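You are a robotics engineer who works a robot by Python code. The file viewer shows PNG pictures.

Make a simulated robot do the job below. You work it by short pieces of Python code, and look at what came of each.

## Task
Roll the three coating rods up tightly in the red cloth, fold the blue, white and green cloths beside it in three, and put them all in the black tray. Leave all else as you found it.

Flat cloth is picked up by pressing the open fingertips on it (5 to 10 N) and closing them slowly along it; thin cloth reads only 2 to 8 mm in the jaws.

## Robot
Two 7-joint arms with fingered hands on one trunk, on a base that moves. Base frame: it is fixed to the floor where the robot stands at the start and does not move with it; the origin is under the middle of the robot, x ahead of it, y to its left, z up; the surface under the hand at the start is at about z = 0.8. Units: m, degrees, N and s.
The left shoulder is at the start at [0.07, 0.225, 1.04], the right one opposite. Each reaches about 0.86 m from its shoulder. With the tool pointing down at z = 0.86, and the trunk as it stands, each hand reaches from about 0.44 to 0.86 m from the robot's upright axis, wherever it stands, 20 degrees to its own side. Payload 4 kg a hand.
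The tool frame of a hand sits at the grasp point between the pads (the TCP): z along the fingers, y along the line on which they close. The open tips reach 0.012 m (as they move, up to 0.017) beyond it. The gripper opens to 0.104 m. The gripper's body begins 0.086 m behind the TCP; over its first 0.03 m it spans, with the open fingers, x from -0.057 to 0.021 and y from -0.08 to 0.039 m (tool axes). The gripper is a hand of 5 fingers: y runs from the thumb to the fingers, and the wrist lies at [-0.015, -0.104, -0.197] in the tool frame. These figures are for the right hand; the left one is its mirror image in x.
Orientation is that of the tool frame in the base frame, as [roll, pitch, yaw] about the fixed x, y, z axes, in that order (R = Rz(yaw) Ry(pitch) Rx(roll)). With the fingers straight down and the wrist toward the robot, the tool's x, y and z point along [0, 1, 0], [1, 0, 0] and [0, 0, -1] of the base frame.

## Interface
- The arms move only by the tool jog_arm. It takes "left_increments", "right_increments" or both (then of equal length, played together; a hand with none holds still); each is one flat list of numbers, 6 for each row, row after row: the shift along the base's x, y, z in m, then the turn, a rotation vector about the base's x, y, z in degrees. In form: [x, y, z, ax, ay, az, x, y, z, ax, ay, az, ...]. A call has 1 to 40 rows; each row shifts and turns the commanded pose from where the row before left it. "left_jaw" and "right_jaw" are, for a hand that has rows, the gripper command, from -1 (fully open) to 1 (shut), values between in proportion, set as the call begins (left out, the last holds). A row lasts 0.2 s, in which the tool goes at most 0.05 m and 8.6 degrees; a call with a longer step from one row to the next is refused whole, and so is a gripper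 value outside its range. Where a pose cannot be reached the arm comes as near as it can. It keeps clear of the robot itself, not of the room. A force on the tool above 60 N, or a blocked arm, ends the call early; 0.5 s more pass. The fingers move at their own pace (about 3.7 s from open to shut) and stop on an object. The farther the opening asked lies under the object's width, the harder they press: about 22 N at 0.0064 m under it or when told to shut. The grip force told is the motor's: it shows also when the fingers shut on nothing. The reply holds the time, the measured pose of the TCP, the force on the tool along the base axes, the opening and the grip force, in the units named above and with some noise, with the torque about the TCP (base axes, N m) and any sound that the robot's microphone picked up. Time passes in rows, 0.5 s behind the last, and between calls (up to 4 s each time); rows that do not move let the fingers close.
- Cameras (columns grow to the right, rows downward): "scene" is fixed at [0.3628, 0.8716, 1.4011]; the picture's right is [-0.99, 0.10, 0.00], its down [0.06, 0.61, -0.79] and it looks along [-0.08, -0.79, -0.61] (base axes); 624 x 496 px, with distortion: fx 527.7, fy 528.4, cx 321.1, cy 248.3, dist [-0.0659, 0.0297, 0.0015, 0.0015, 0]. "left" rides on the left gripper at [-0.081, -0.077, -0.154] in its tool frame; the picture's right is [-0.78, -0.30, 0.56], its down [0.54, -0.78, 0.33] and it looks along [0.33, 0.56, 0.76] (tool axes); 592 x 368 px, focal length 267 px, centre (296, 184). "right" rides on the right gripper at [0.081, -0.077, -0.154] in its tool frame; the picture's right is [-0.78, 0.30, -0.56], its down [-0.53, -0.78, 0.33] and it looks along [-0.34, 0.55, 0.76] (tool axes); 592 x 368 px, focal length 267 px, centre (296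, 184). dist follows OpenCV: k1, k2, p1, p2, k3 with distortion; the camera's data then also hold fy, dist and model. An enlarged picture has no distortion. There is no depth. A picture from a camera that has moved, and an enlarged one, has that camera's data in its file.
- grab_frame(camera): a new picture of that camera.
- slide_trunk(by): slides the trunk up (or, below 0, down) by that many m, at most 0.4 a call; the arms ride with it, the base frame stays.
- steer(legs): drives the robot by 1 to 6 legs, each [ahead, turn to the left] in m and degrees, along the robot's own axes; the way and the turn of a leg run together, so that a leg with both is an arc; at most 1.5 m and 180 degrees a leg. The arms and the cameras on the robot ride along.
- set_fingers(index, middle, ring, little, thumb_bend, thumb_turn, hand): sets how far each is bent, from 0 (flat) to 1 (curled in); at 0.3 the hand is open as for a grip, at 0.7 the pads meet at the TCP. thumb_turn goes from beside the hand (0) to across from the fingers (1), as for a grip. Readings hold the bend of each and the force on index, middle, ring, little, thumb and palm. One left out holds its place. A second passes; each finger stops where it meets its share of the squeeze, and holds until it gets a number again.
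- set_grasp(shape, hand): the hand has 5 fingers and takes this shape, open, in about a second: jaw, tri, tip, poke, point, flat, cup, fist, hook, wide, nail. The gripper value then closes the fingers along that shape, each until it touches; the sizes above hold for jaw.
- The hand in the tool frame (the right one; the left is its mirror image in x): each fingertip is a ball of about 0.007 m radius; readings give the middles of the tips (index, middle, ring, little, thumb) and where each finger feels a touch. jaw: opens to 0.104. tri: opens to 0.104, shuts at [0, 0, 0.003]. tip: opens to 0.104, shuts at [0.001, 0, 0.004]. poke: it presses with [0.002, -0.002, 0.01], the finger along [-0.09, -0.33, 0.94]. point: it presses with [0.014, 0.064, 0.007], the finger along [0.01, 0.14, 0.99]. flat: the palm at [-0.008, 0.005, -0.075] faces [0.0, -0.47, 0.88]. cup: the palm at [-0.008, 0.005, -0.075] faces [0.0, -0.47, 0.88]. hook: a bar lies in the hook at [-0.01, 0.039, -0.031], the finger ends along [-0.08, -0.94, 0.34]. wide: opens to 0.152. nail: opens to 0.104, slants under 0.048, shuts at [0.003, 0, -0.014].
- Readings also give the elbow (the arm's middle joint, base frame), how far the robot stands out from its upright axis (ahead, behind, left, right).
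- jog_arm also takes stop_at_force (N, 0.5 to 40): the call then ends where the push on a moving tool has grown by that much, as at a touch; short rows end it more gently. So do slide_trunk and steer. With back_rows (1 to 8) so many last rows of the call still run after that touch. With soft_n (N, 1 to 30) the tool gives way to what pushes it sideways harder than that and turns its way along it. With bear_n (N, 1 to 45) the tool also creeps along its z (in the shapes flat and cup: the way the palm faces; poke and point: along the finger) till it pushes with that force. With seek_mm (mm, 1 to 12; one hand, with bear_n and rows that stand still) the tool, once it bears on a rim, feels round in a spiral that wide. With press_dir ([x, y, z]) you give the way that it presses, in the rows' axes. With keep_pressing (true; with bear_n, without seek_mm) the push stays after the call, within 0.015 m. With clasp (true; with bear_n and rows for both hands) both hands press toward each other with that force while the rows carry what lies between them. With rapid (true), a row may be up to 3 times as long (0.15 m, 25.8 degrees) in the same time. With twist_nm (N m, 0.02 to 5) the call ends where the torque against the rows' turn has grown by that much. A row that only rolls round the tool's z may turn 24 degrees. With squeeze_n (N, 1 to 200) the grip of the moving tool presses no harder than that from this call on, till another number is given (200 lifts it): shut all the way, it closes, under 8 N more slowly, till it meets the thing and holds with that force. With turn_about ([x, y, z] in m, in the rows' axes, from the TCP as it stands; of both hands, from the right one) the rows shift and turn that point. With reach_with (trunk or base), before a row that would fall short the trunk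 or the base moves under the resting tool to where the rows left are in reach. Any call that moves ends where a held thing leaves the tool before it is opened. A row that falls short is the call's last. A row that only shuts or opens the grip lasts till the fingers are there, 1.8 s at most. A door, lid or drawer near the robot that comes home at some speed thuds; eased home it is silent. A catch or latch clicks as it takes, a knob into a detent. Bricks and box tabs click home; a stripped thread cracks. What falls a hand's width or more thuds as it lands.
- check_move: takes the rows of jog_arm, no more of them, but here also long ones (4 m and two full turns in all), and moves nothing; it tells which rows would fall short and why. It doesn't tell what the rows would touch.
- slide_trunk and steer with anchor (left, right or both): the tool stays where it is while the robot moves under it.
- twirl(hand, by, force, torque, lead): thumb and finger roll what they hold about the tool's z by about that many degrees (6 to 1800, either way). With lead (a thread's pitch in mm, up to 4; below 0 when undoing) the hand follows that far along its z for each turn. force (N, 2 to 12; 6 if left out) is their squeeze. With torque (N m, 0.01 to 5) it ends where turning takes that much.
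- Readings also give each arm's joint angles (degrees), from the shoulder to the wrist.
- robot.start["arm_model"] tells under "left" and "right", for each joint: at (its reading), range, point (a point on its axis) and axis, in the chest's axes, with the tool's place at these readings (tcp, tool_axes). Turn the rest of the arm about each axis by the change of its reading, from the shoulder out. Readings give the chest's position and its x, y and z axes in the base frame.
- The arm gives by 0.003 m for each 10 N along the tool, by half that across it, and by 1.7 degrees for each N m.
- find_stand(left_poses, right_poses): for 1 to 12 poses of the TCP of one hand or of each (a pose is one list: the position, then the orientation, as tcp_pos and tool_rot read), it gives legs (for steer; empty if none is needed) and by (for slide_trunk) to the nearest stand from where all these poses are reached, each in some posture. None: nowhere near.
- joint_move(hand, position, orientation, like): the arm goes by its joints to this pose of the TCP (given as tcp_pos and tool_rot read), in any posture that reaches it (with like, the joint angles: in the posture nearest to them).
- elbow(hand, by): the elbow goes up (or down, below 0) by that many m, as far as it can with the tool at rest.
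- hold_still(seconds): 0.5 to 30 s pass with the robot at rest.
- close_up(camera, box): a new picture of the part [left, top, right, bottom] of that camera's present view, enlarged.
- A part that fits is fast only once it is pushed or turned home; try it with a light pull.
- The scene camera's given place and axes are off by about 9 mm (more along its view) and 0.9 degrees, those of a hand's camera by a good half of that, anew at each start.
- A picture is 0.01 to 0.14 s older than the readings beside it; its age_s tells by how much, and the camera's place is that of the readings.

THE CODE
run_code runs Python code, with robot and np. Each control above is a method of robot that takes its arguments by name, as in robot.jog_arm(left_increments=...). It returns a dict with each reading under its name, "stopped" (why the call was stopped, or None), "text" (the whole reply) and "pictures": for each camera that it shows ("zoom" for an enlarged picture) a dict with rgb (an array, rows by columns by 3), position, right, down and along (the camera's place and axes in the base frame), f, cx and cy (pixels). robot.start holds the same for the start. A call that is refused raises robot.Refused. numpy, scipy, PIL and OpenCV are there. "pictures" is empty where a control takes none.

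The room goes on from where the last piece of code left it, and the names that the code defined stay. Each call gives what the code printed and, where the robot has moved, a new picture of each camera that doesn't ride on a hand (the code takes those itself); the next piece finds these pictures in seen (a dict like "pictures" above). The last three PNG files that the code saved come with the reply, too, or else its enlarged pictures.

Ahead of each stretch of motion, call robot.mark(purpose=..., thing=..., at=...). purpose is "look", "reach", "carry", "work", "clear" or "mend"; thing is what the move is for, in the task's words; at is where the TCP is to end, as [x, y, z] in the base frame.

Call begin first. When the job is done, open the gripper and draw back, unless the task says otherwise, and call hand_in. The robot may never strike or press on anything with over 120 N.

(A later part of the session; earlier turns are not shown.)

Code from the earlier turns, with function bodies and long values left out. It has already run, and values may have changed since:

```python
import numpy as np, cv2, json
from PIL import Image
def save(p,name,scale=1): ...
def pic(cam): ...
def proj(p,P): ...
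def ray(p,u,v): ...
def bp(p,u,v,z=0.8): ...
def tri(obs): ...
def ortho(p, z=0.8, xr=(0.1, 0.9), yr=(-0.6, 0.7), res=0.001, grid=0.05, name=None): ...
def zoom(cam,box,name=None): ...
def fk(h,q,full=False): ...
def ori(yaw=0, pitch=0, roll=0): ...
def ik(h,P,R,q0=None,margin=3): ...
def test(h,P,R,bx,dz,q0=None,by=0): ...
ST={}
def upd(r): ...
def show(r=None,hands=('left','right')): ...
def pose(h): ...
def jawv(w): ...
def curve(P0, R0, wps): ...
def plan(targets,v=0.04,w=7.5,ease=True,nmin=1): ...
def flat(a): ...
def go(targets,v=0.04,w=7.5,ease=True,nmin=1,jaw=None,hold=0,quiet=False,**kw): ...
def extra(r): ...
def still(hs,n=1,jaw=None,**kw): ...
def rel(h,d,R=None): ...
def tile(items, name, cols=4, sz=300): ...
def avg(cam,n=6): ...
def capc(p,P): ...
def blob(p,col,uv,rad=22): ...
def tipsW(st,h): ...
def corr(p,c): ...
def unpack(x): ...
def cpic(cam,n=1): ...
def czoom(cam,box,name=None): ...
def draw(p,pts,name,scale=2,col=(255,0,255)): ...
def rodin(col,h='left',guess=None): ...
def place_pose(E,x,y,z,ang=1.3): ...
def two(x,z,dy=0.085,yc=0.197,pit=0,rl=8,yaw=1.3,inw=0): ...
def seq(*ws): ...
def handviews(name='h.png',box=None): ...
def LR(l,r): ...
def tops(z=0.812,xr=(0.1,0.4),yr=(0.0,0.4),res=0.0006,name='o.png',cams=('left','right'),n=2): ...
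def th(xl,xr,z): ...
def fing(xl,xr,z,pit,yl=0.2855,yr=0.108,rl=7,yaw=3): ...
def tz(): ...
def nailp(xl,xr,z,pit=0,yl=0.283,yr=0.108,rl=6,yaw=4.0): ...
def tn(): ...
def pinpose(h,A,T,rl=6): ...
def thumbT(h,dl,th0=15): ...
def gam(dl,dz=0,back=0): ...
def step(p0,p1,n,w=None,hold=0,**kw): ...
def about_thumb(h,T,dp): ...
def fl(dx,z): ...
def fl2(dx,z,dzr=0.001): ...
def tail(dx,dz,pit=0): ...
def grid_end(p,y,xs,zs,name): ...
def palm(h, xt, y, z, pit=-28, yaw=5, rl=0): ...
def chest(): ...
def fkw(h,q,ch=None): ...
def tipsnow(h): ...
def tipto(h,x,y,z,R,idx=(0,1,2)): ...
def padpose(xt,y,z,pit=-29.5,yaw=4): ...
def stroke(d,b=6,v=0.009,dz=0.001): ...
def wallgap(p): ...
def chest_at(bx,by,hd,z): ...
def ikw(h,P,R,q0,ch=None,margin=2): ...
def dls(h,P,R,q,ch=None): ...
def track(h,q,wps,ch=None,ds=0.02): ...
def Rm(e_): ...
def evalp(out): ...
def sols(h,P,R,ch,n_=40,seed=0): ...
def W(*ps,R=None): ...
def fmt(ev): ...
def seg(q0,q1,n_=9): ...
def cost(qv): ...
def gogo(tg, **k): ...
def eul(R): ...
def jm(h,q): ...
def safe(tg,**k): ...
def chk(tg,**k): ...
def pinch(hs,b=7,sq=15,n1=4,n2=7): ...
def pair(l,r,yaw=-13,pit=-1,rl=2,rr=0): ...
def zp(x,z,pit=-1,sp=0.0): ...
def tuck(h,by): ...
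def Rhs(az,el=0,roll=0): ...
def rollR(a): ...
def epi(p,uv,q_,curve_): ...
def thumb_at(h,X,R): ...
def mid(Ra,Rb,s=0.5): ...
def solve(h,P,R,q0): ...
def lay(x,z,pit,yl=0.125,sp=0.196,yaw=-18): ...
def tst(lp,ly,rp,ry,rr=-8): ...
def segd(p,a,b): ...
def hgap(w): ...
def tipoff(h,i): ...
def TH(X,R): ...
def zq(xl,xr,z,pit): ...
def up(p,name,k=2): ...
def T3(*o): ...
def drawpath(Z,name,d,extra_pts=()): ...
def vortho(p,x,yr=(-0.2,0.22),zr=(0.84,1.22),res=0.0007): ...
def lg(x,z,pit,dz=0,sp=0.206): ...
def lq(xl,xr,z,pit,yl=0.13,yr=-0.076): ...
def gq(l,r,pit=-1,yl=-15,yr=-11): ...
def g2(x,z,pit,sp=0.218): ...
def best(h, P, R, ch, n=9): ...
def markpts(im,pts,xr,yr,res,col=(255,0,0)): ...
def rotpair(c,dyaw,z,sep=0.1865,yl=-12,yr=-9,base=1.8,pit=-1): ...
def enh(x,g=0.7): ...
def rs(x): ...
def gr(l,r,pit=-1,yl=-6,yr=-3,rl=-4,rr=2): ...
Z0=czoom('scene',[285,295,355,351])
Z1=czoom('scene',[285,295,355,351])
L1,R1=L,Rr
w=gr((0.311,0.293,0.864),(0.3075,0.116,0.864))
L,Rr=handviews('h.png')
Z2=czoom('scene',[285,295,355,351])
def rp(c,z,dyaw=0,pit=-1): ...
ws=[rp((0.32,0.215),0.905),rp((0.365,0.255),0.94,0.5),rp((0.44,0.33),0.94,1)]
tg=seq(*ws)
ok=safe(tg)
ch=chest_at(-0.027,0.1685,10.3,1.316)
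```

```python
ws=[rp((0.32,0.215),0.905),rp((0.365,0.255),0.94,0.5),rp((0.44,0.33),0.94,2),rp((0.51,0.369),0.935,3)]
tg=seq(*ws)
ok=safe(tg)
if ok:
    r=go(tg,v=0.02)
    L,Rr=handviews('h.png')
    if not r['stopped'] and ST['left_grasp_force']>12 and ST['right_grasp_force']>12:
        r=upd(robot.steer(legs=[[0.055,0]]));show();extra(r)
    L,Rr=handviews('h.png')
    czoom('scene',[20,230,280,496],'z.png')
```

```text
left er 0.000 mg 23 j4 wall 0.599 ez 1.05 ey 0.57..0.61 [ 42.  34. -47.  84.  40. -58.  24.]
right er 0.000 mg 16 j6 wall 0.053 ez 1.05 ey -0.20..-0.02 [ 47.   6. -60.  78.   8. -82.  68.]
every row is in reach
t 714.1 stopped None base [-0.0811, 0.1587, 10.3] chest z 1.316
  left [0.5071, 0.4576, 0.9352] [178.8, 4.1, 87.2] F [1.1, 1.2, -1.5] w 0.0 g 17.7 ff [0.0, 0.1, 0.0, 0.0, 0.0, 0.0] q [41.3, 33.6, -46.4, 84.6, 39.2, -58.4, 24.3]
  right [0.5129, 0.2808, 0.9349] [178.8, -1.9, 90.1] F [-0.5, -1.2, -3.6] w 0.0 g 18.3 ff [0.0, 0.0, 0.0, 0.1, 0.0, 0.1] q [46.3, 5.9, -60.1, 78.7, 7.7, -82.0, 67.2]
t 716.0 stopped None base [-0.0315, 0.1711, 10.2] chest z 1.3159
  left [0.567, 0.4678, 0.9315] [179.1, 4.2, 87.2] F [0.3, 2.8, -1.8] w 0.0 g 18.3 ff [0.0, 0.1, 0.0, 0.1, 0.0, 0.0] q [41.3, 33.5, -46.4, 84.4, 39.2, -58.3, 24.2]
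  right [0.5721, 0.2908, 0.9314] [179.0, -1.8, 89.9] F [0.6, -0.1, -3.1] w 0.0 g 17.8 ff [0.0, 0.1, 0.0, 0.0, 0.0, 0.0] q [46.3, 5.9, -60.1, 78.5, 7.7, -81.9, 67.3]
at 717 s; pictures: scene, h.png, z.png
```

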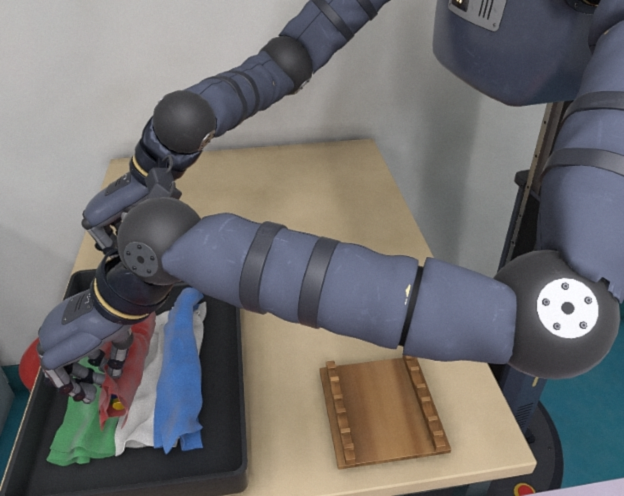

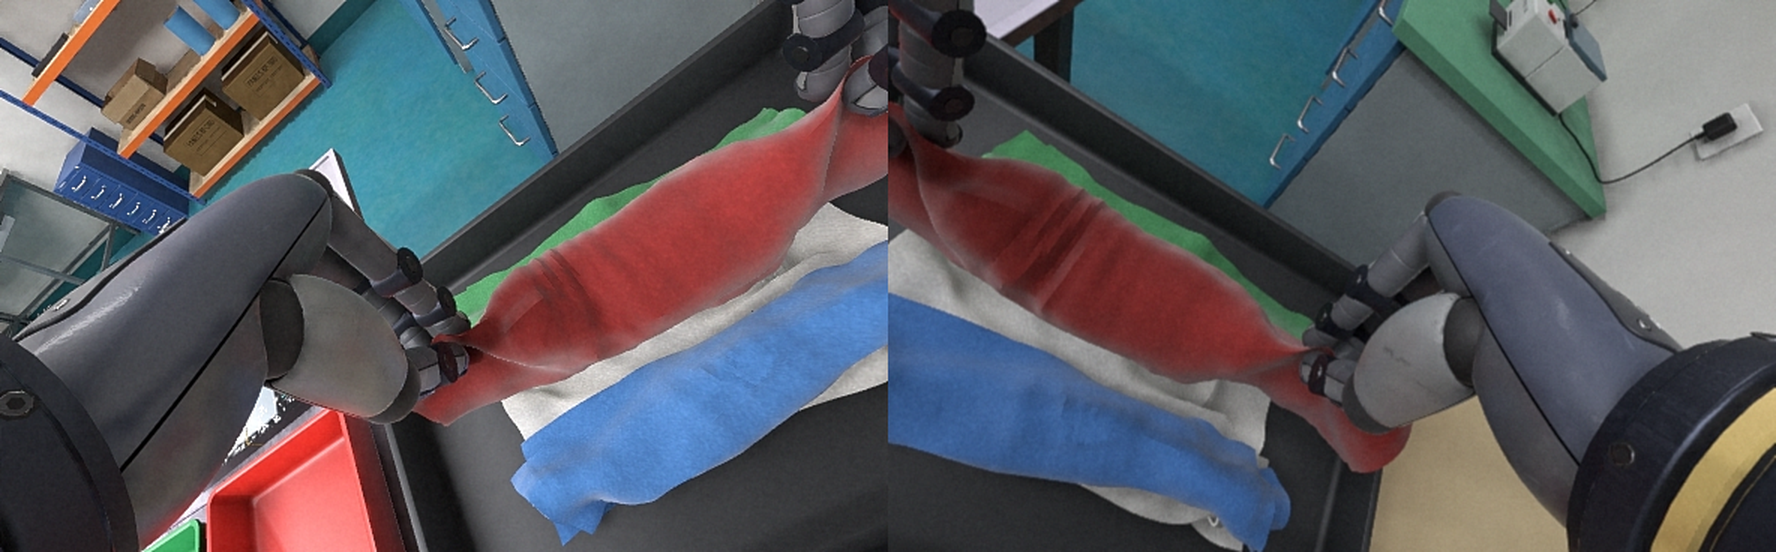

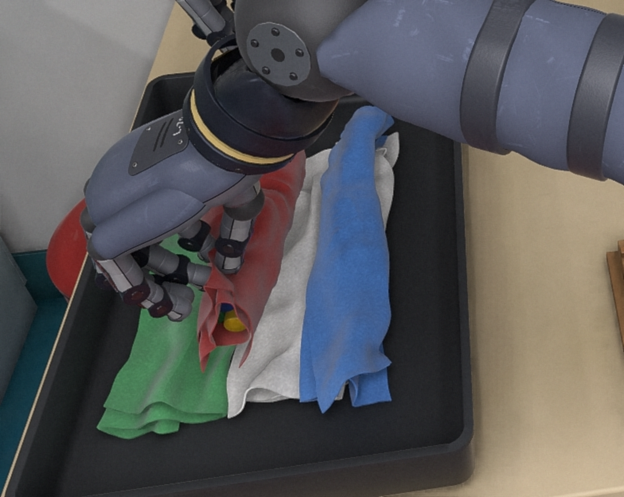

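```python
S=cpic('scene')
Z=czoom('scene',[75,320,175,440],'z.png')
a=vortho(L,0.548,(0.2,0.55),(0.84,0.95),0.0004);b=vortho(Rr,0.548,(0.2,0.55),(0.84,0.95),0.0004)
Image.fromarray(np.vstack([a,b])).save('o.png')
```

```text
at 717 s; pictures: z.png, o.png
```

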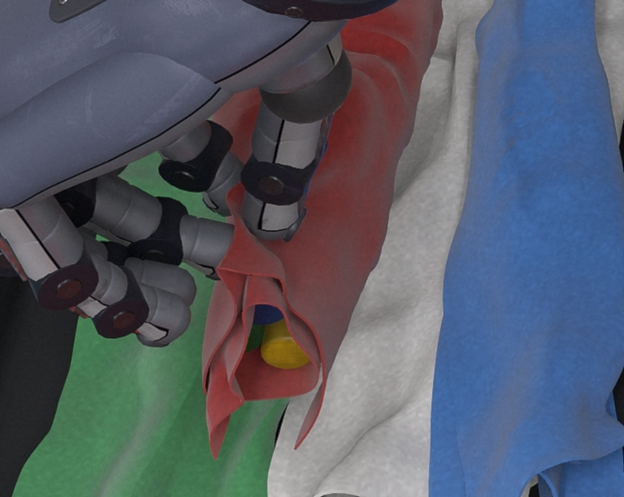

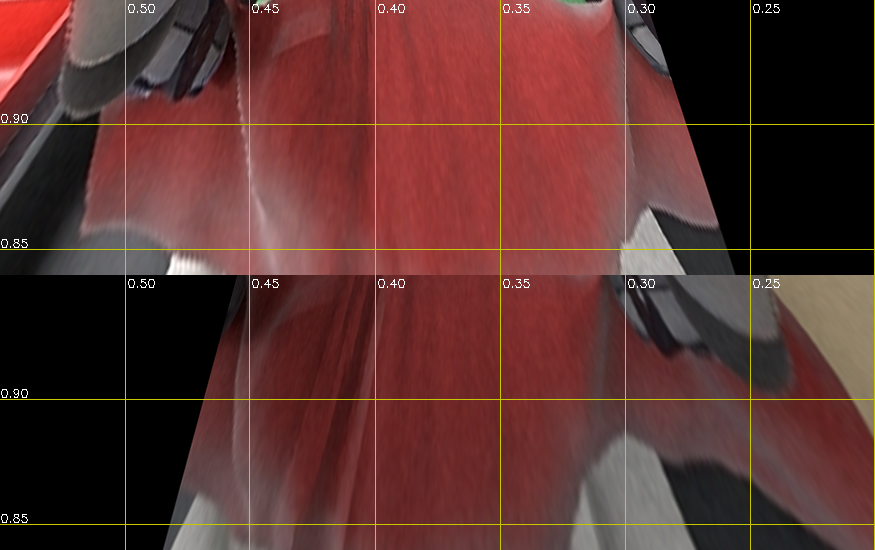

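```python
X,er=tri([(Z,297,448),(L,445/1.5,425/1.5)]);print(X.round(3),er, X-pose('left')[0])
ws=[rp((0.62,0.379),0.925,3),rp((0.636,0.379),0.905,3),rp((0.636,0.379),0.889,3)]
tg=seq(*ws)
ok=safe(tg)
if ok:
    r=go(tg,v=0.014)
    L,Rr=handviews('h.png')
    Z=czoom('scene',[20,340,180,496],'z.png')
```

```text
[0.544 0.508 0.879] [0.002398819738280303, 0.002398819738280078] [-0.02313751  0.0400421  -0.05270586]
left er 0.000 mg 45 j2 wall 0.637 ez 1.11 ey 0.56..0.60 [ 48.  22. -48.  58.  42. -48.  13.]
right er 0.000 mg 23 j2 wall 0.192 ez 1.10 ey -0.00..0.02 [ 51.   0. -59.  55.   9. -65.  63.]
every row is in reach
t 719.1 stopped None base [-0.0319, 0.1711, 10.2] chest z 1.316
  left [0.6289, 0.4669, 0.8915] [178.8, 4.0, 87.2] F [0.1, 0.5, -0.7] w 0.0 g 17.6 ff [0.0, 0.0, 0.1, 0.0, 0.0, 0.1] q [47.9, 21.8, -47.6, 58.6, 41.7, -48.5, 13.1]
  right [0.6344, 0.2897, 0.8917] [178.7, -1.9, 90.0] F [-0.2, 0.4, -0.1] w 0.0 g 17.9 ff [0.0, 0.0, 0.1, 0.1, 0.0, 0.0] q [50.2, 0.2, -58.1, 55.0, 8.4, -65.6, 62.7]
at 719 s; pictures: scene, h.png, z.png
```

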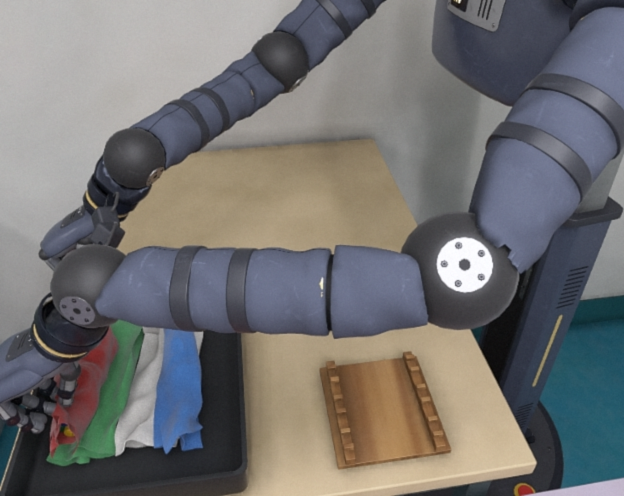

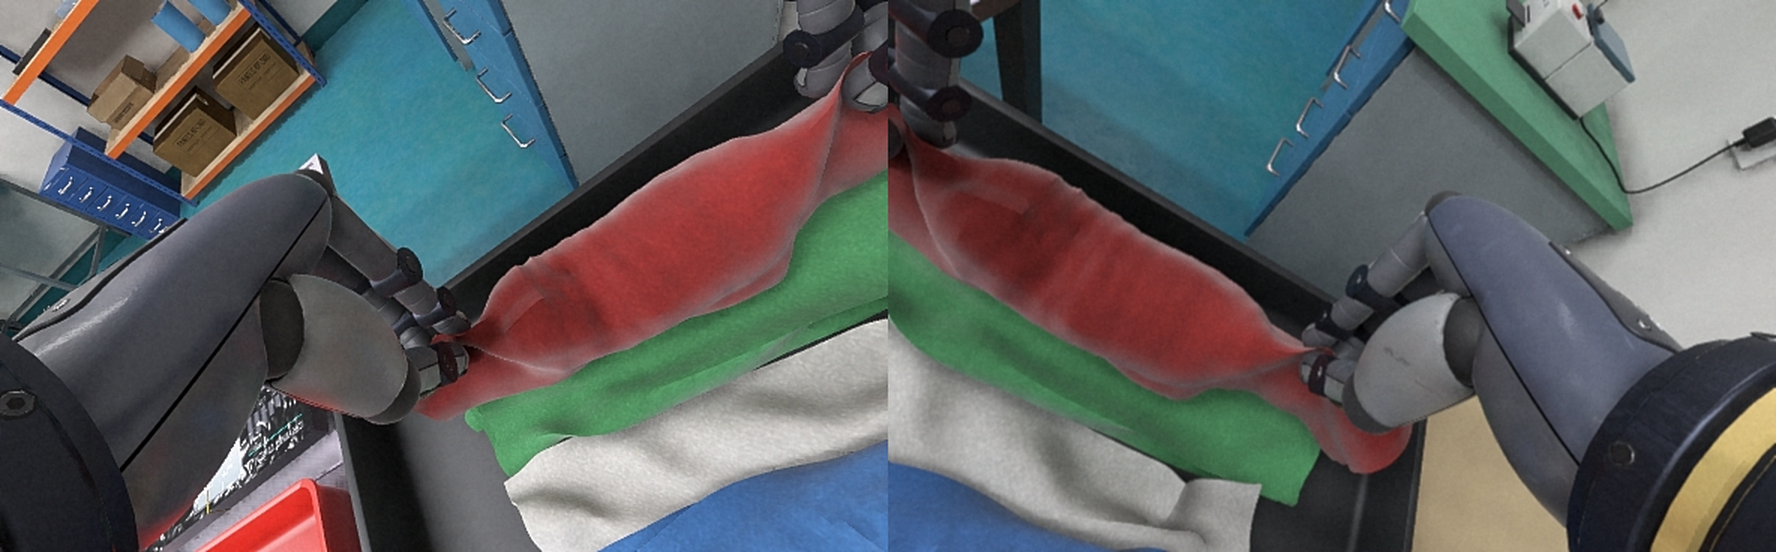

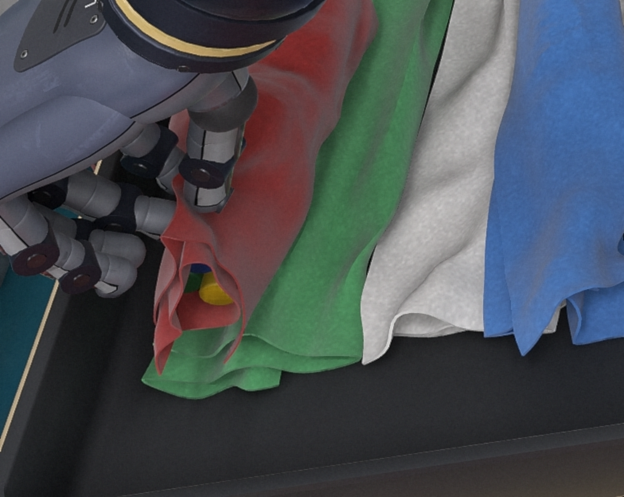

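```python
ws=[rp((0.620,0.379),0.886,3),rp((0.609,0.379),0.877,3),rp((0.603,0.379),0.868,3)]
tg=seq(*ws)
ok=safe(tg)
if ok:
    r=go(tg,v=0.007)
    L,Rr=handviews('h.png')
    Z=czoom('scene',[20,340,180,496],'z.png')
```

```text
left er 0.000 mg 46 j2 wall 0.636 ez 1.10 ey 0.56..0.57 [ 43.  25. -48.  64.  40. -47.  16.]
right er 0.000 mg 24 j2 wall 0.191 ez 1.09 ey 0.02..0.02 [ 46.   1. -60.  59.   6. -67.  66.]
every row is in reach
t 721.0 stopped None base [-0.0319, 0.1711, 10.2] chest z 1.3152
  left [0.5999, 0.4676, 0.8675] [178.8, 4.0, 86.7] F [0.6, 1.0, 0.0] w 0.0 g 17.9 ff [0.0, 0.0, 0.1, 0.1, 0.0, 0.0] q [42.7, 24.9, -47.5, 64.6, 39.8, -47.3, 15.3]
  right [0.6058, 0.2905, 0.869] [179.1, -1.9, 89.9] F [0.9, -0.3, -0.5] w 0.0 g 18.0 ff [0.0, 0.0, 0.0, 0.0, 0.0, 0.0] q [46.9, 1.7, -60.8, 59.6, 7.0, -67.0, 66.5]
at 721 s; pictures: scene, h.png, z.png
```

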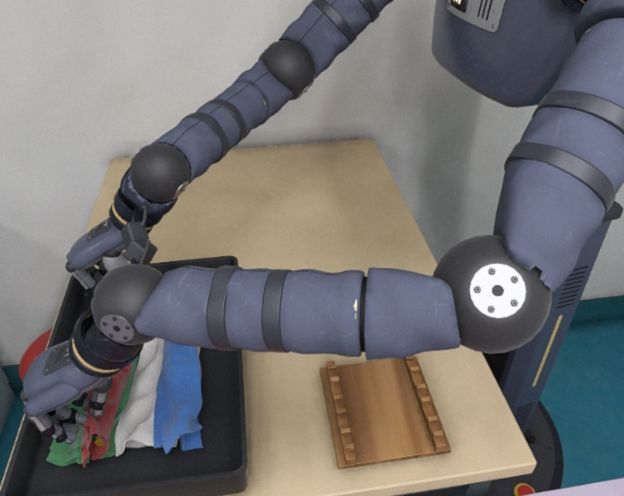

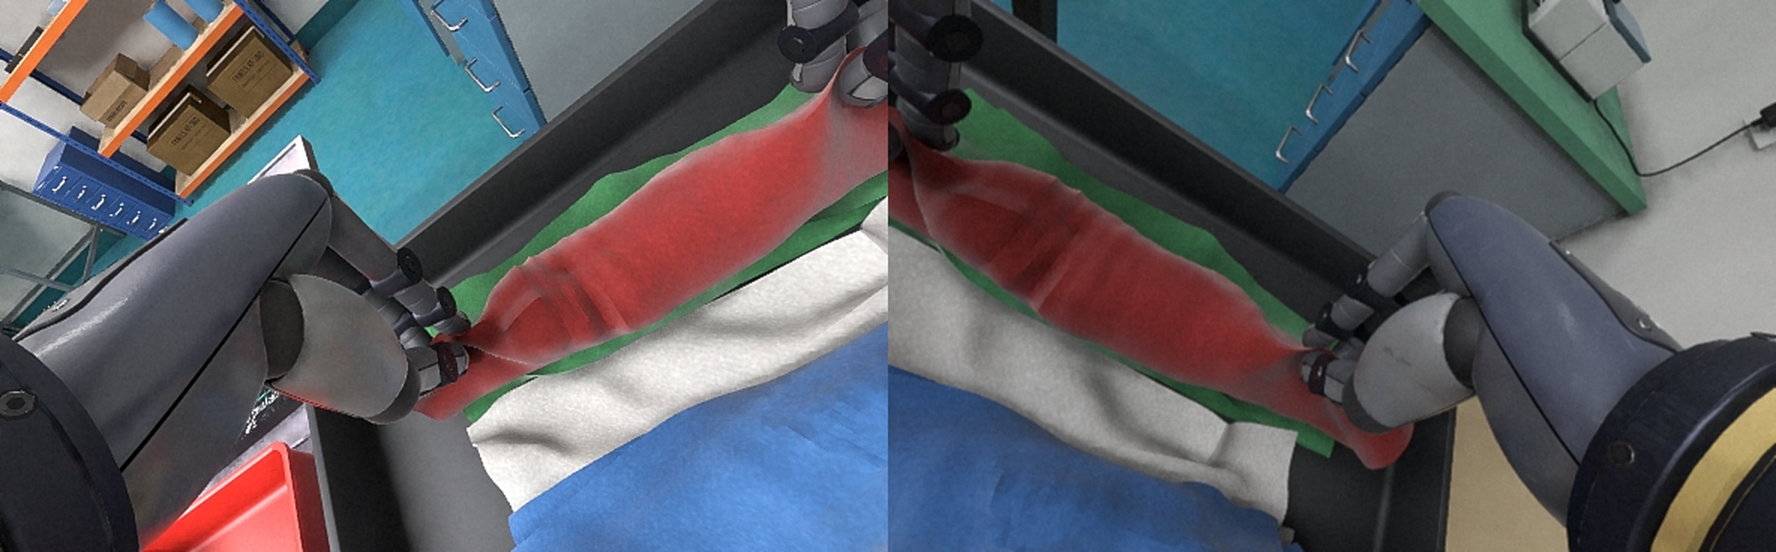

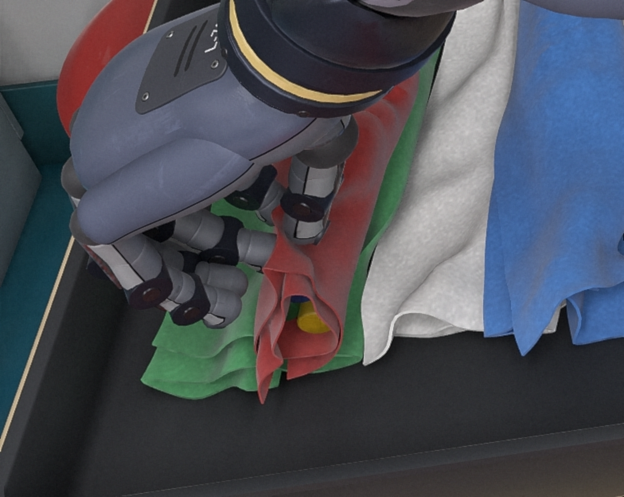

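```python
tg=seq(rp((0.602,0.379),0.853,3))
r=go(tg,v=0.006)
Z0=czoom('scene',[60,410,140,480])
robot.mark(purpose='clear',thing='red cloth roll with the rods',at=[0.599,0.467,0.853])
still(['left','right'],5,jaw={'left':jawv(0.03),'right':jawv(0.03)})
for h in ('left','right'): print(h,tipsW(ST,h).round(3).tolist())
L,Rr=handviews('h.png')
Z1=czoom('scene',[60,410,140,480])
Image.fromarray(np.hstack([Z0['rgb'],Z1['rgb']])).save('z2.png')
```

```text
t 722.6 stopped None base [-0.0319, 0.1711, 10.2] chest z 1.3153
  left [0.5995, 0.4667, 0.8541] [178.8, 4.0, 87.2] F [-0.2, 1.5, 0.8] w 0.0 g 17.9 ff [0.0, 0.0, 0.1, 0.0, 0.1, 0.0] q [42.1, 23.9, -47.6, 62.4, 39.2, -45.6, 15.2]
  right [0.6048, 0.2903, 0.8536] [179.1, -2.5, 90.0] F [0.6, -0.4, 0.8] w 0.0 g 18.4 ff [0.0, 0.0, 0.0, 0.1, 0.0, 0.0] q [45.9, 1.2, -60.9, 57.4, 6.1, -64.2, 67.1]
t 725.2 stopped None base [-0.0319, 0.1711, 10.2] chest z 1.3152
  left [0.5992, 0.4668, 0.8548] [178.8, 4.0, 87.2] F [-0.5, 1.7, 1.8] w 0.0302 g 0.1 ff [0.1, 0.0, 0.0, 0.0, 0.0, 0.0] q [42.2, 23.9, -47.6, 62.5, 39.2, -45.7, 15.2]
  right [0.6047, 0.2902, 0.8532] [179.1, -2.5, 90.0] F [0.0, -0.5, 1.2] w 0.0284 g 0.0 ff [0.1, 0.1, 0.0, 0.0, 0.0, 0.1] q [45.9, 1.2, -60.8, 57.2, 6.2, -64.1, 67.1]
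left [[0.62, 0.459, 0.851], [0.622, 0.476, 0.851], [0.622, 0.494, 0.853], [0.624, 0.509, 0.864], [0.576, 0.468, 0.852]]
right [[0.627, 0.296, 0.85], [0.627, 0.28, 0.849], [0.626, 0.262, 0.852], [0.63, 0.246, 0.864], [0.582, 0.29, 0.85]]
at 725 s; pictures: scene, h.png, z2.png
```

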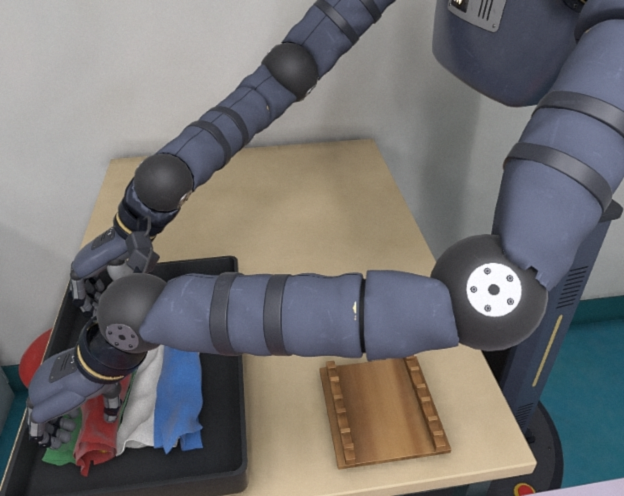

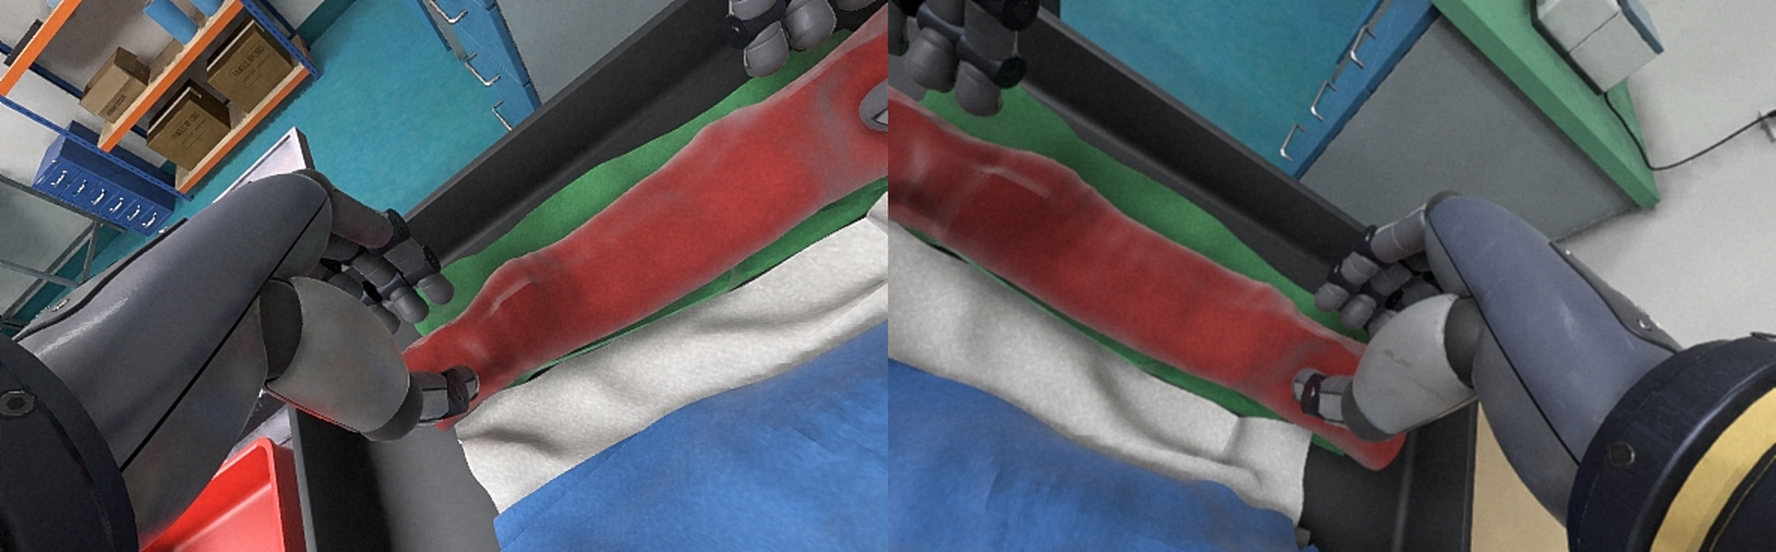

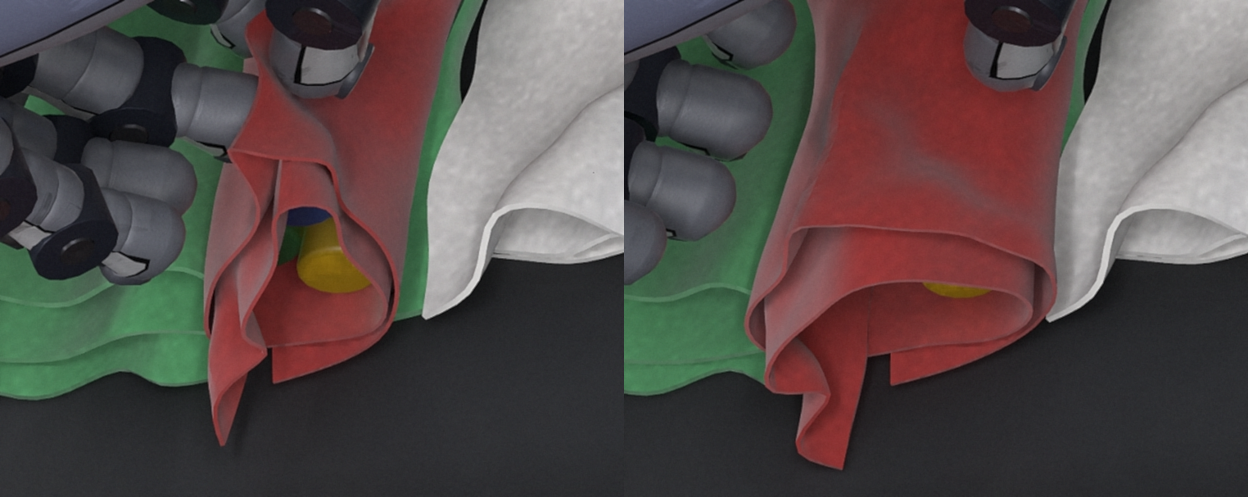

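```python
ws=[gr((0.599,0.467,0.875),(0.605,0.29,0.875),-1,-3,0),gr((0.55,0.462,0.892),(0.56,0.283,0.892),-1,-7,-4,-3,1),gr((0.502,0.458,0.885),(0.515,0.275,0.885),-1,-8,-5,-3,1)]
tg=seq(*ws)
ok=safe(tg);print([hgap(w) for w in ws])
if ok:
    robot.mark(purpose='mend',thing='blue cloth',at=[0.50,0.458,0.83])
    gogo(tg,v=0.025,jaw={'left':jawv(0.04),'right':jawv(0.04)})
    L,Rr=handviews('h.png')
    xr=(0.42,0.69);yr=(0.19,0.56)
    Image.fromarray(np.hstack([ortho(L,0.82,xr,yr,0.0005,grid=0.02),ortho(Rr,0.82,xr,yr,0.0005,grid=0.02)])).save('o.png')
    Z=czoom('scene',[40,270,260,496],'z.png')
```

```text
left er 0.000 mg 48 j2 wall 0.636 ez 1.09 ey 0.57..0.62 [ 31.  38. -46.  92.  37. -53.  23.]
right er 0.000 mg 25 j2 wall 0.191 ez 1.06 ey -0.02..0.01 [ 38.   7. -63.  84.   0. -86.  76.]
every row is in reach
[array([0.005, 0.074, 0.073]), array([0.009, 0.071, 0.068]), array([0.015, 0.075, 0.072])]
t 727.5 stopped None base [-0.032, 0.1711, 10.2] chest z 1.3161
  left [0.5025, 0.457, 0.8847] [179.1, 2.8, 82.1] F [0.5, -0.3, 0.0] w 0.0387 g 0.0 ff [0.1, 0.0, 0.0, 0.0, 0.1, 0.0] q [31.7, 38.2, -47.4, 92.1, 36.4, -53.2, 23.5]
  right [0.5155, 0.275, 0.8843] [179.0, -0.9, 85.2] F [1.1, 0.3, -0.1] w 0.038 g 0.1 ff [0.1, 0.0, 0.1, 0.1, 0.1, 0.0] q [38.3, 7.1, -63.0, 83.5, 0.3, -85.2, 75.3]
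at 728 s; pictures: scene, h.png, o.png, z.png
```

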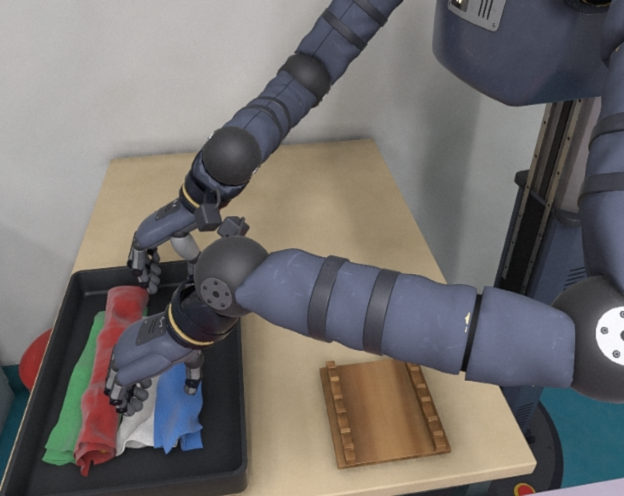

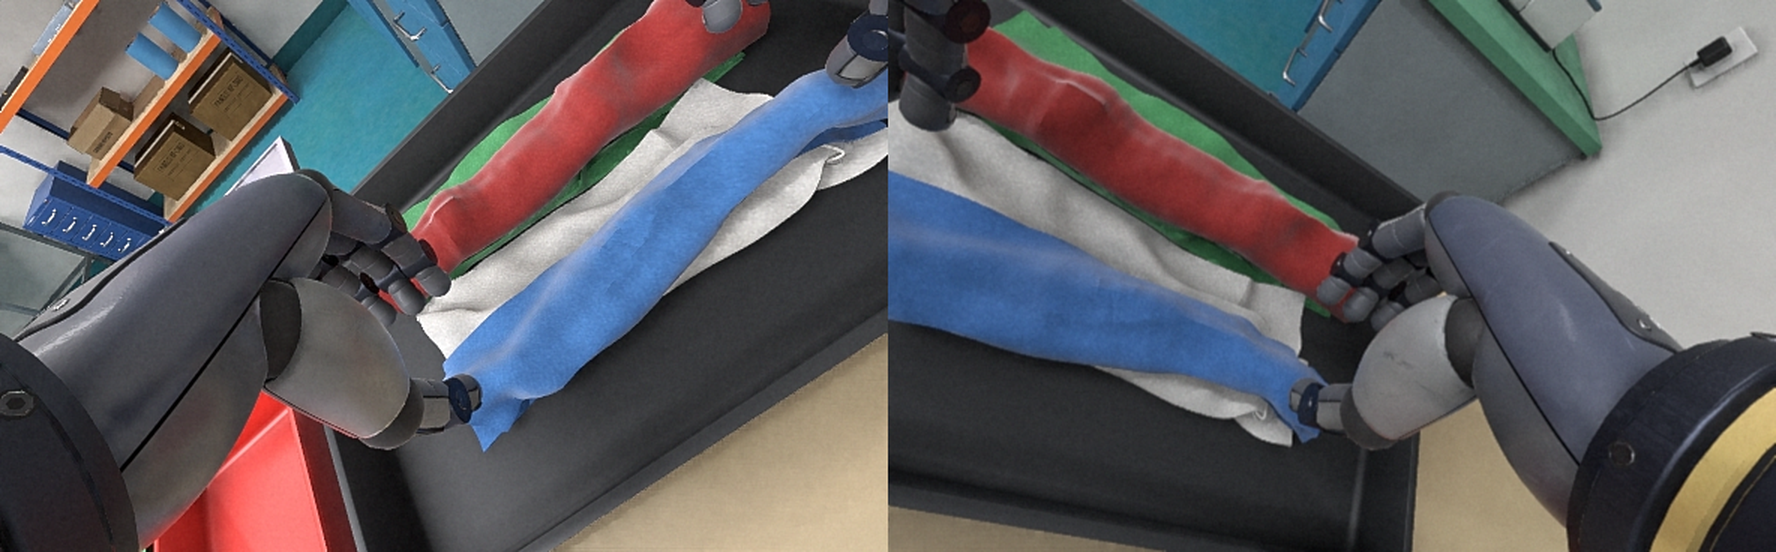

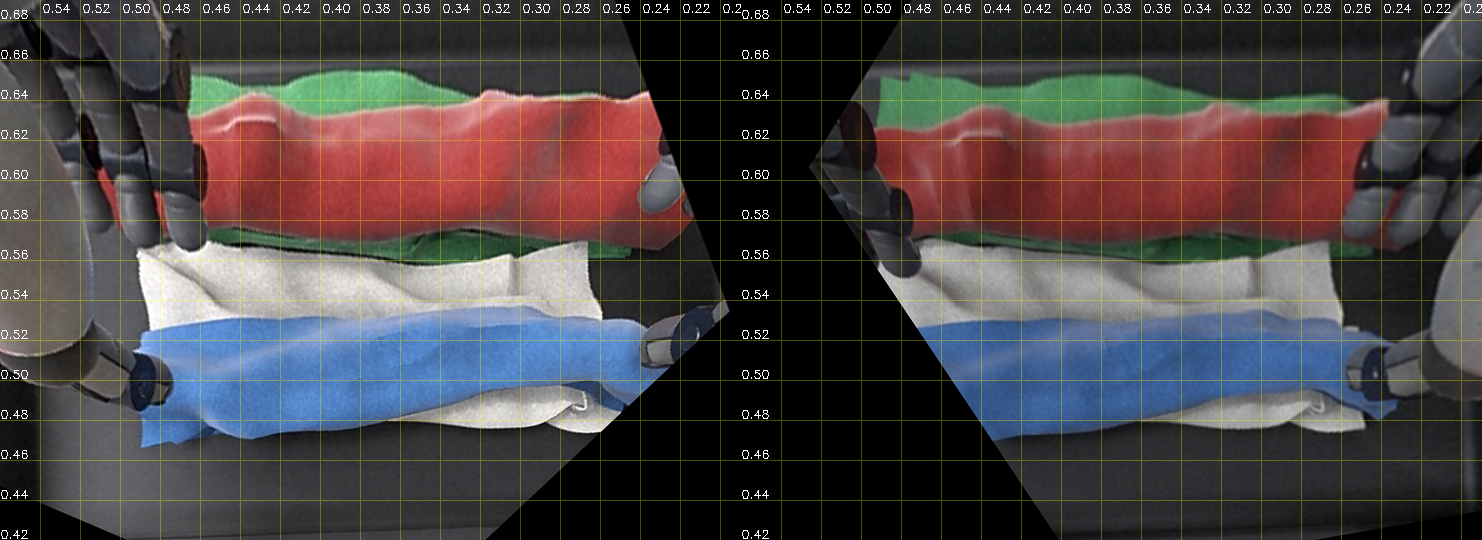

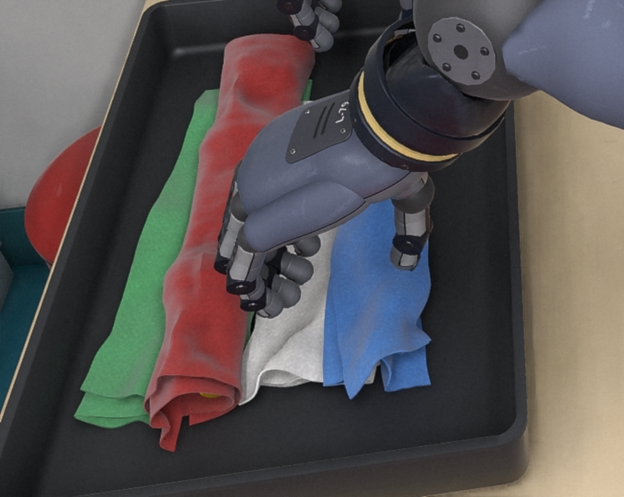

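```python
def zavg(cam,box,n=3):
    ps=[czoom(cam,box) for _ in range(n)];p=dict(ps[0]);p['rgb']=np.mean([q['rgb'] for q in ps],0).astype(np.float32);return p
def boxfor(p,pts,m=6):
    uv=proj(p,np.array(pts));u0,v0=uv.min(0)-m;u1,v1=uv.max(0)+m
    return [max(0,u0),max(0,v0),min(591,u1),min(367,v1)]
def sweep(xr,yr,zr=(0.80,0.86),res=0.0005,win=15,dz=0.001):
    pts=[[x,y,z] for x in xr for y in yr for z in (0.81,0.84)]
    A=zavg('left',boxfor(L,pts));B=zavg('right',boxfor(Rr,pts))
    zs=np.arange(zr[0],zr[1],dz);C=[]
    def hp(im):
        g=np.log(im.astype(np.float32).sum(-1)+10);return g-cv2.GaussianBlur(g,(0,0),5)
    for z in zs:
        a=ortho(A,z,xr,yr,res,grid=0);b=ortho(B,z,xr,yr,res,grid=0)
        a=np.clip(hp(np.maximum(a,0)),-0.03,0.03);b=np.clip(hp(np.maximum(b,0)),-0.03,0.03)
        f=lambda x:cv2.blur(x,(win,win))
        C.append(f(a*b)/np.sqrt(f(a*a)*f(b*b)+1e-12))
    C=np.array(C);return zs[C.argmax(0)],C.max(0),A,B
import matplotlib
```

```text
Traceback (most recent call last):
  File "code267", line 18, in <module>
    import matplotlib
ModuleNotFoundError: No module named 'matplotlib'
at 728 s; pictures: none, as the robot has not moved
```

```python
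def hmap(xr,yrs,name='d.png',res=0.0005,zr=(0.80,0.86)):
    outs=[];Hs=[]
    for yr in yrs:
        H,Cc,A,B=sweep(xr,yr,zr,res)
        col=cv2.applyColorMap(np.clip((H-zr[0])/(zr[1]-zr[0])*255,0,255).astype(np.uint8),cv2.COLORMAP_TURBO)[...,::-1].copy()
        col[Cc<0.35]=0
        o=np.clip(ortho(A,0.825,xr,yr,res,grid=0),0,255).astype(np.uint8)
        outs.append(np.vstack([o,col]));Hs.append((yr,H,Cc))
    im=np.hstack(outs);Image.fromarray(im).resize((im.shape[1]*3,im.shape[0]*3),Image.NEAREST).save(name);return Hs
xr=(0.455,0.575)
Hs=hmap(xr,[(0.41,0.49),(0.33,0.41),(0.25,0.33)])
for yr,H,Cc in Hs:
    for y in (yr[1]-0.02,yr[1]-0.045,yr[1]-0.065):
        c=int((yr[1]-y)/0.0005)
        print('y %.3f'%y,' '.join(('%3d'%round((H[int((xr[1]-x)/0.0005),c]-0.8)*1000) if Cc[int((xr[1]-x)/0.0005),c]>0.35 else '  .') for x in np.arange(0.46,0.571,0.005)))
print('x      ',' '.join('%3d'%round(x*1000) for x in np.arange(0.46,0.571,0.005)))
```

```text
y 0.470   .   .   .   .   .   .   .   .   .   .  38  33  25   .  21  42  33  25  21   .  53  12   6
y 0.445   .   .  10   0  27  27   .  37  31  25  16  39  31  29  27  24  52  45  38  31  23  18  16
y 0.425  26  22  32  27   9  32  33  53  43  41  31  23  22  25  23  18  16  35  35  28  21  16  14
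y 0.390  38  21  18  34  15  39  40  42  43  28  46  37  32  27  59  52  45  38  30  24  16   8   3
y 0.365   .  36  24  14  22  42  46  49  49  50  50  48  40  40  37  30  24  22  19  17  15  28  21
y 0.345   .   .  20  19  17  47  47  51  53  55  16  47  44  36  54  25  20  31  24  13  12  31  29
y 0.310   .  29  26  22  24   1  32  55  56  58  50  49  42  38  32  28  20  20  20  22  25  24  24
y 0.285   .   .  13  17  13  15  22  33  32   .   .  42  52  33  29  22  17  45  39  30  16  20  20
y 0.265   .  42  33  18  16  23  40  40  51  51  48  44  44  24  23  20  15  14  13  14  14  15   8
x       460 465 470 475 480 485 490 495 500 505 510 515 520 525 530 535 540 545 550 555 560 565 570
at 728 s; pictures: d.png
```

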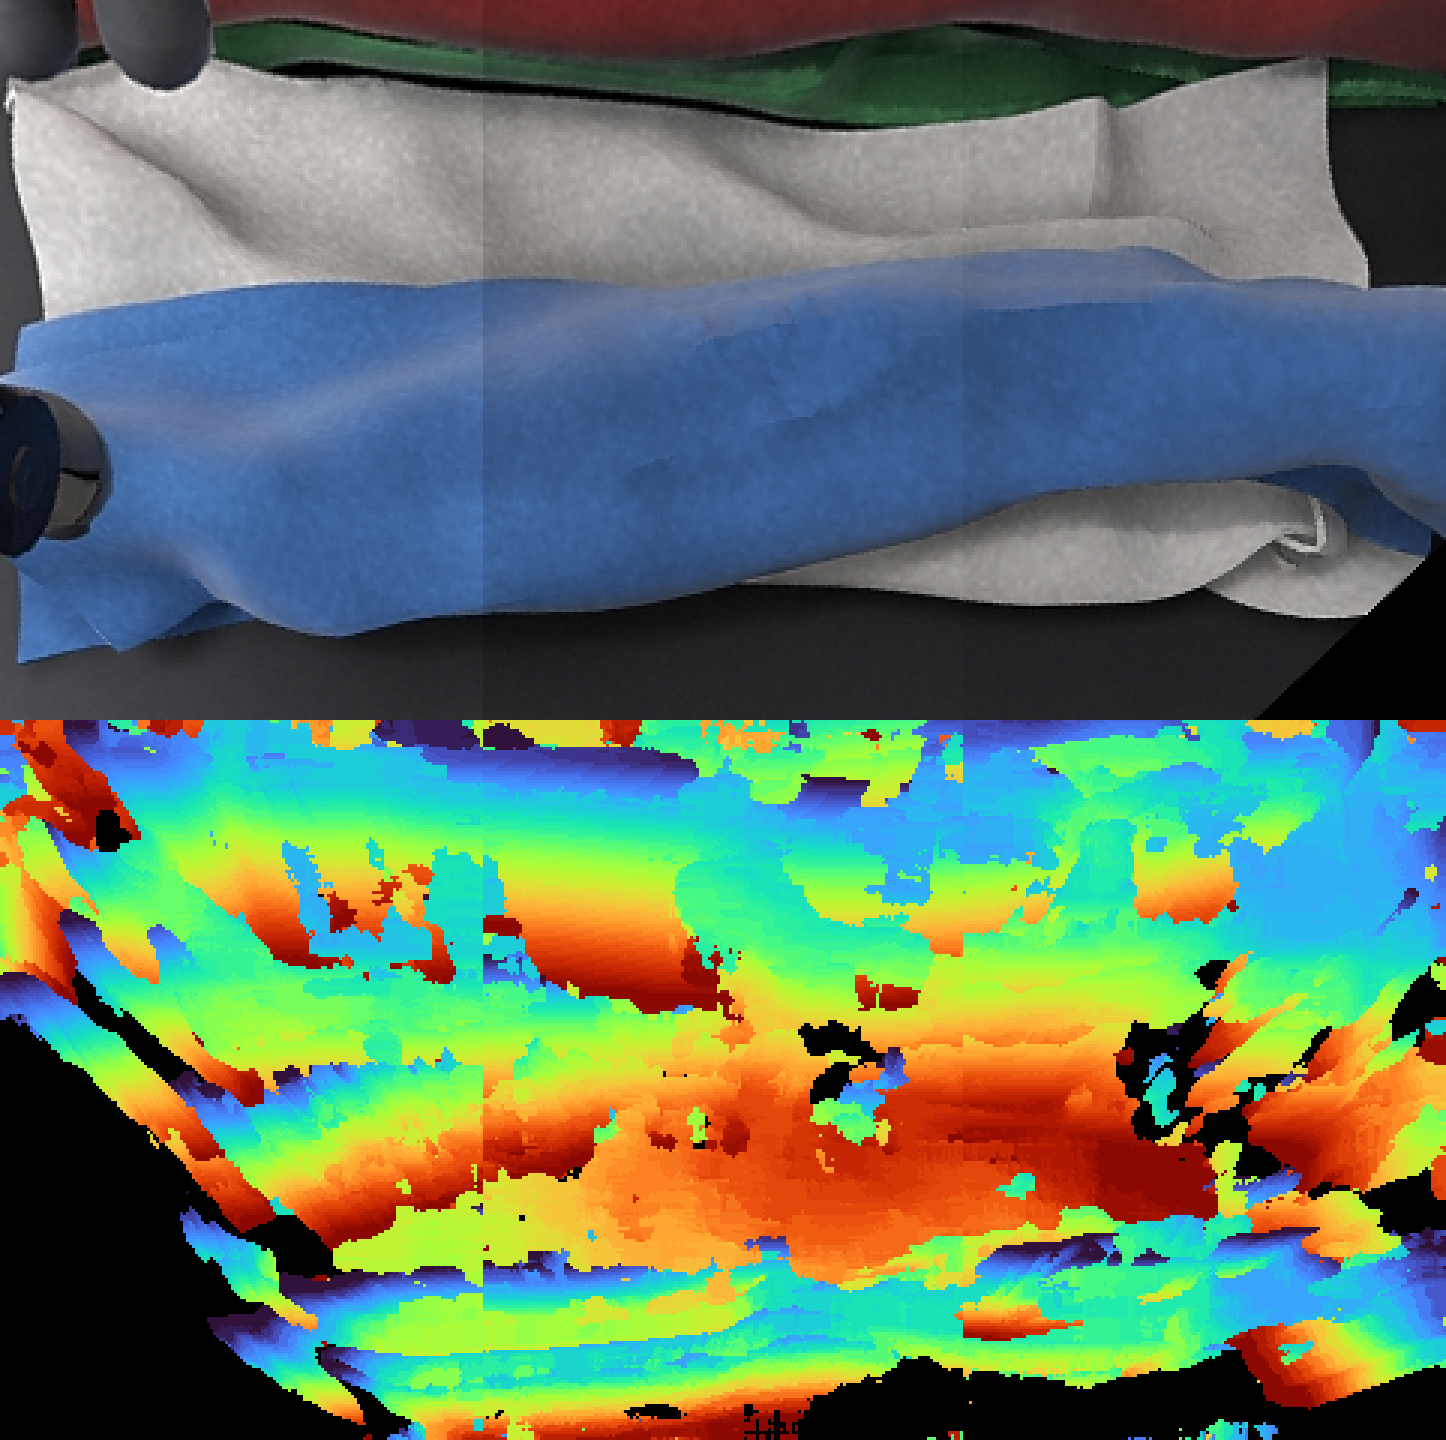

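```python
ws=[gr((0.494,0.455,0.858),(0.507,0.270,0.866),-1,-8,-5,-3,1),gr((0.493,0.455,0.829),(0.507,0.270,0.836),-1,-8,-5,-3,1)]
tg=seq(*ws)
ok=safe(tg);print([hgap(w) for w in ws])
if ok:
    gogo(tg,v=0.014,jaw={'left':jawv(0.048),'right':jawv(0.043)})
    for h in ('left','right'): print(h,tipsW(ST,h).round(3).tolist())
    L,Rr=handviews('h.png')
    Z=czoom('scene',[100,360,240,470],'z.png')
```

```text
left er 0.000 mg 53 j4 wall 0.636 ez 1.08 ey 0.61..0.62 [ 28.  36. -49.  86.  34. -46.  23.]
right er 0.000 mg 30 j2 wall 0.191 ez 1.05 ey -0.03..-0.02 [ 35.   7. -65.  79.  -3. -79.  78.]
every row is in reach
[array([0.017, 0.078, 0.075]), array([0.018, 0.078, 0.075])]
t 729.1 stopped None base [-0.0319, 0.1711, 10.2] chest z 1.3162
  left [0.4929, 0.4554, 0.8289] [179.1, 3.3, 82.0] F [0.1, 0.6, 0.9] w 0.0473 g 0.1 ff [0.1, 0.1, 0.0, 0.0, 0.0, 0.1] q [27.8, 35.9, -48.5, 85.8, 33.9, -45.6, 22.2]
  right [0.5073, 0.27, 0.8358] [179.0, -0.9, 85.2] F [-0.8, -0.4, 1.6] w 0.0414 g 0.1 ff [0.1, 0.1, 0.0, 0.0, 0.1, 0.1] q [34.8, 6.9, -64.4, 78.5, -2.9, -79.0, 77.8]
left [[0.522, 0.446, 0.826], [0.525, 0.461, 0.825], [0.528, 0.478, 0.826], [0.533, 0.493, 0.839], [0.461, 0.46, 0.825]]
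right [[0.536, 0.274, 0.832], [0.536, 0.256, 0.833], [0.534, 0.24, 0.836], [0.535, 0.224, 0.847], [0.479, 0.272, 0.832]]
at 729 s; pictures: scene, h.png, z.png
```

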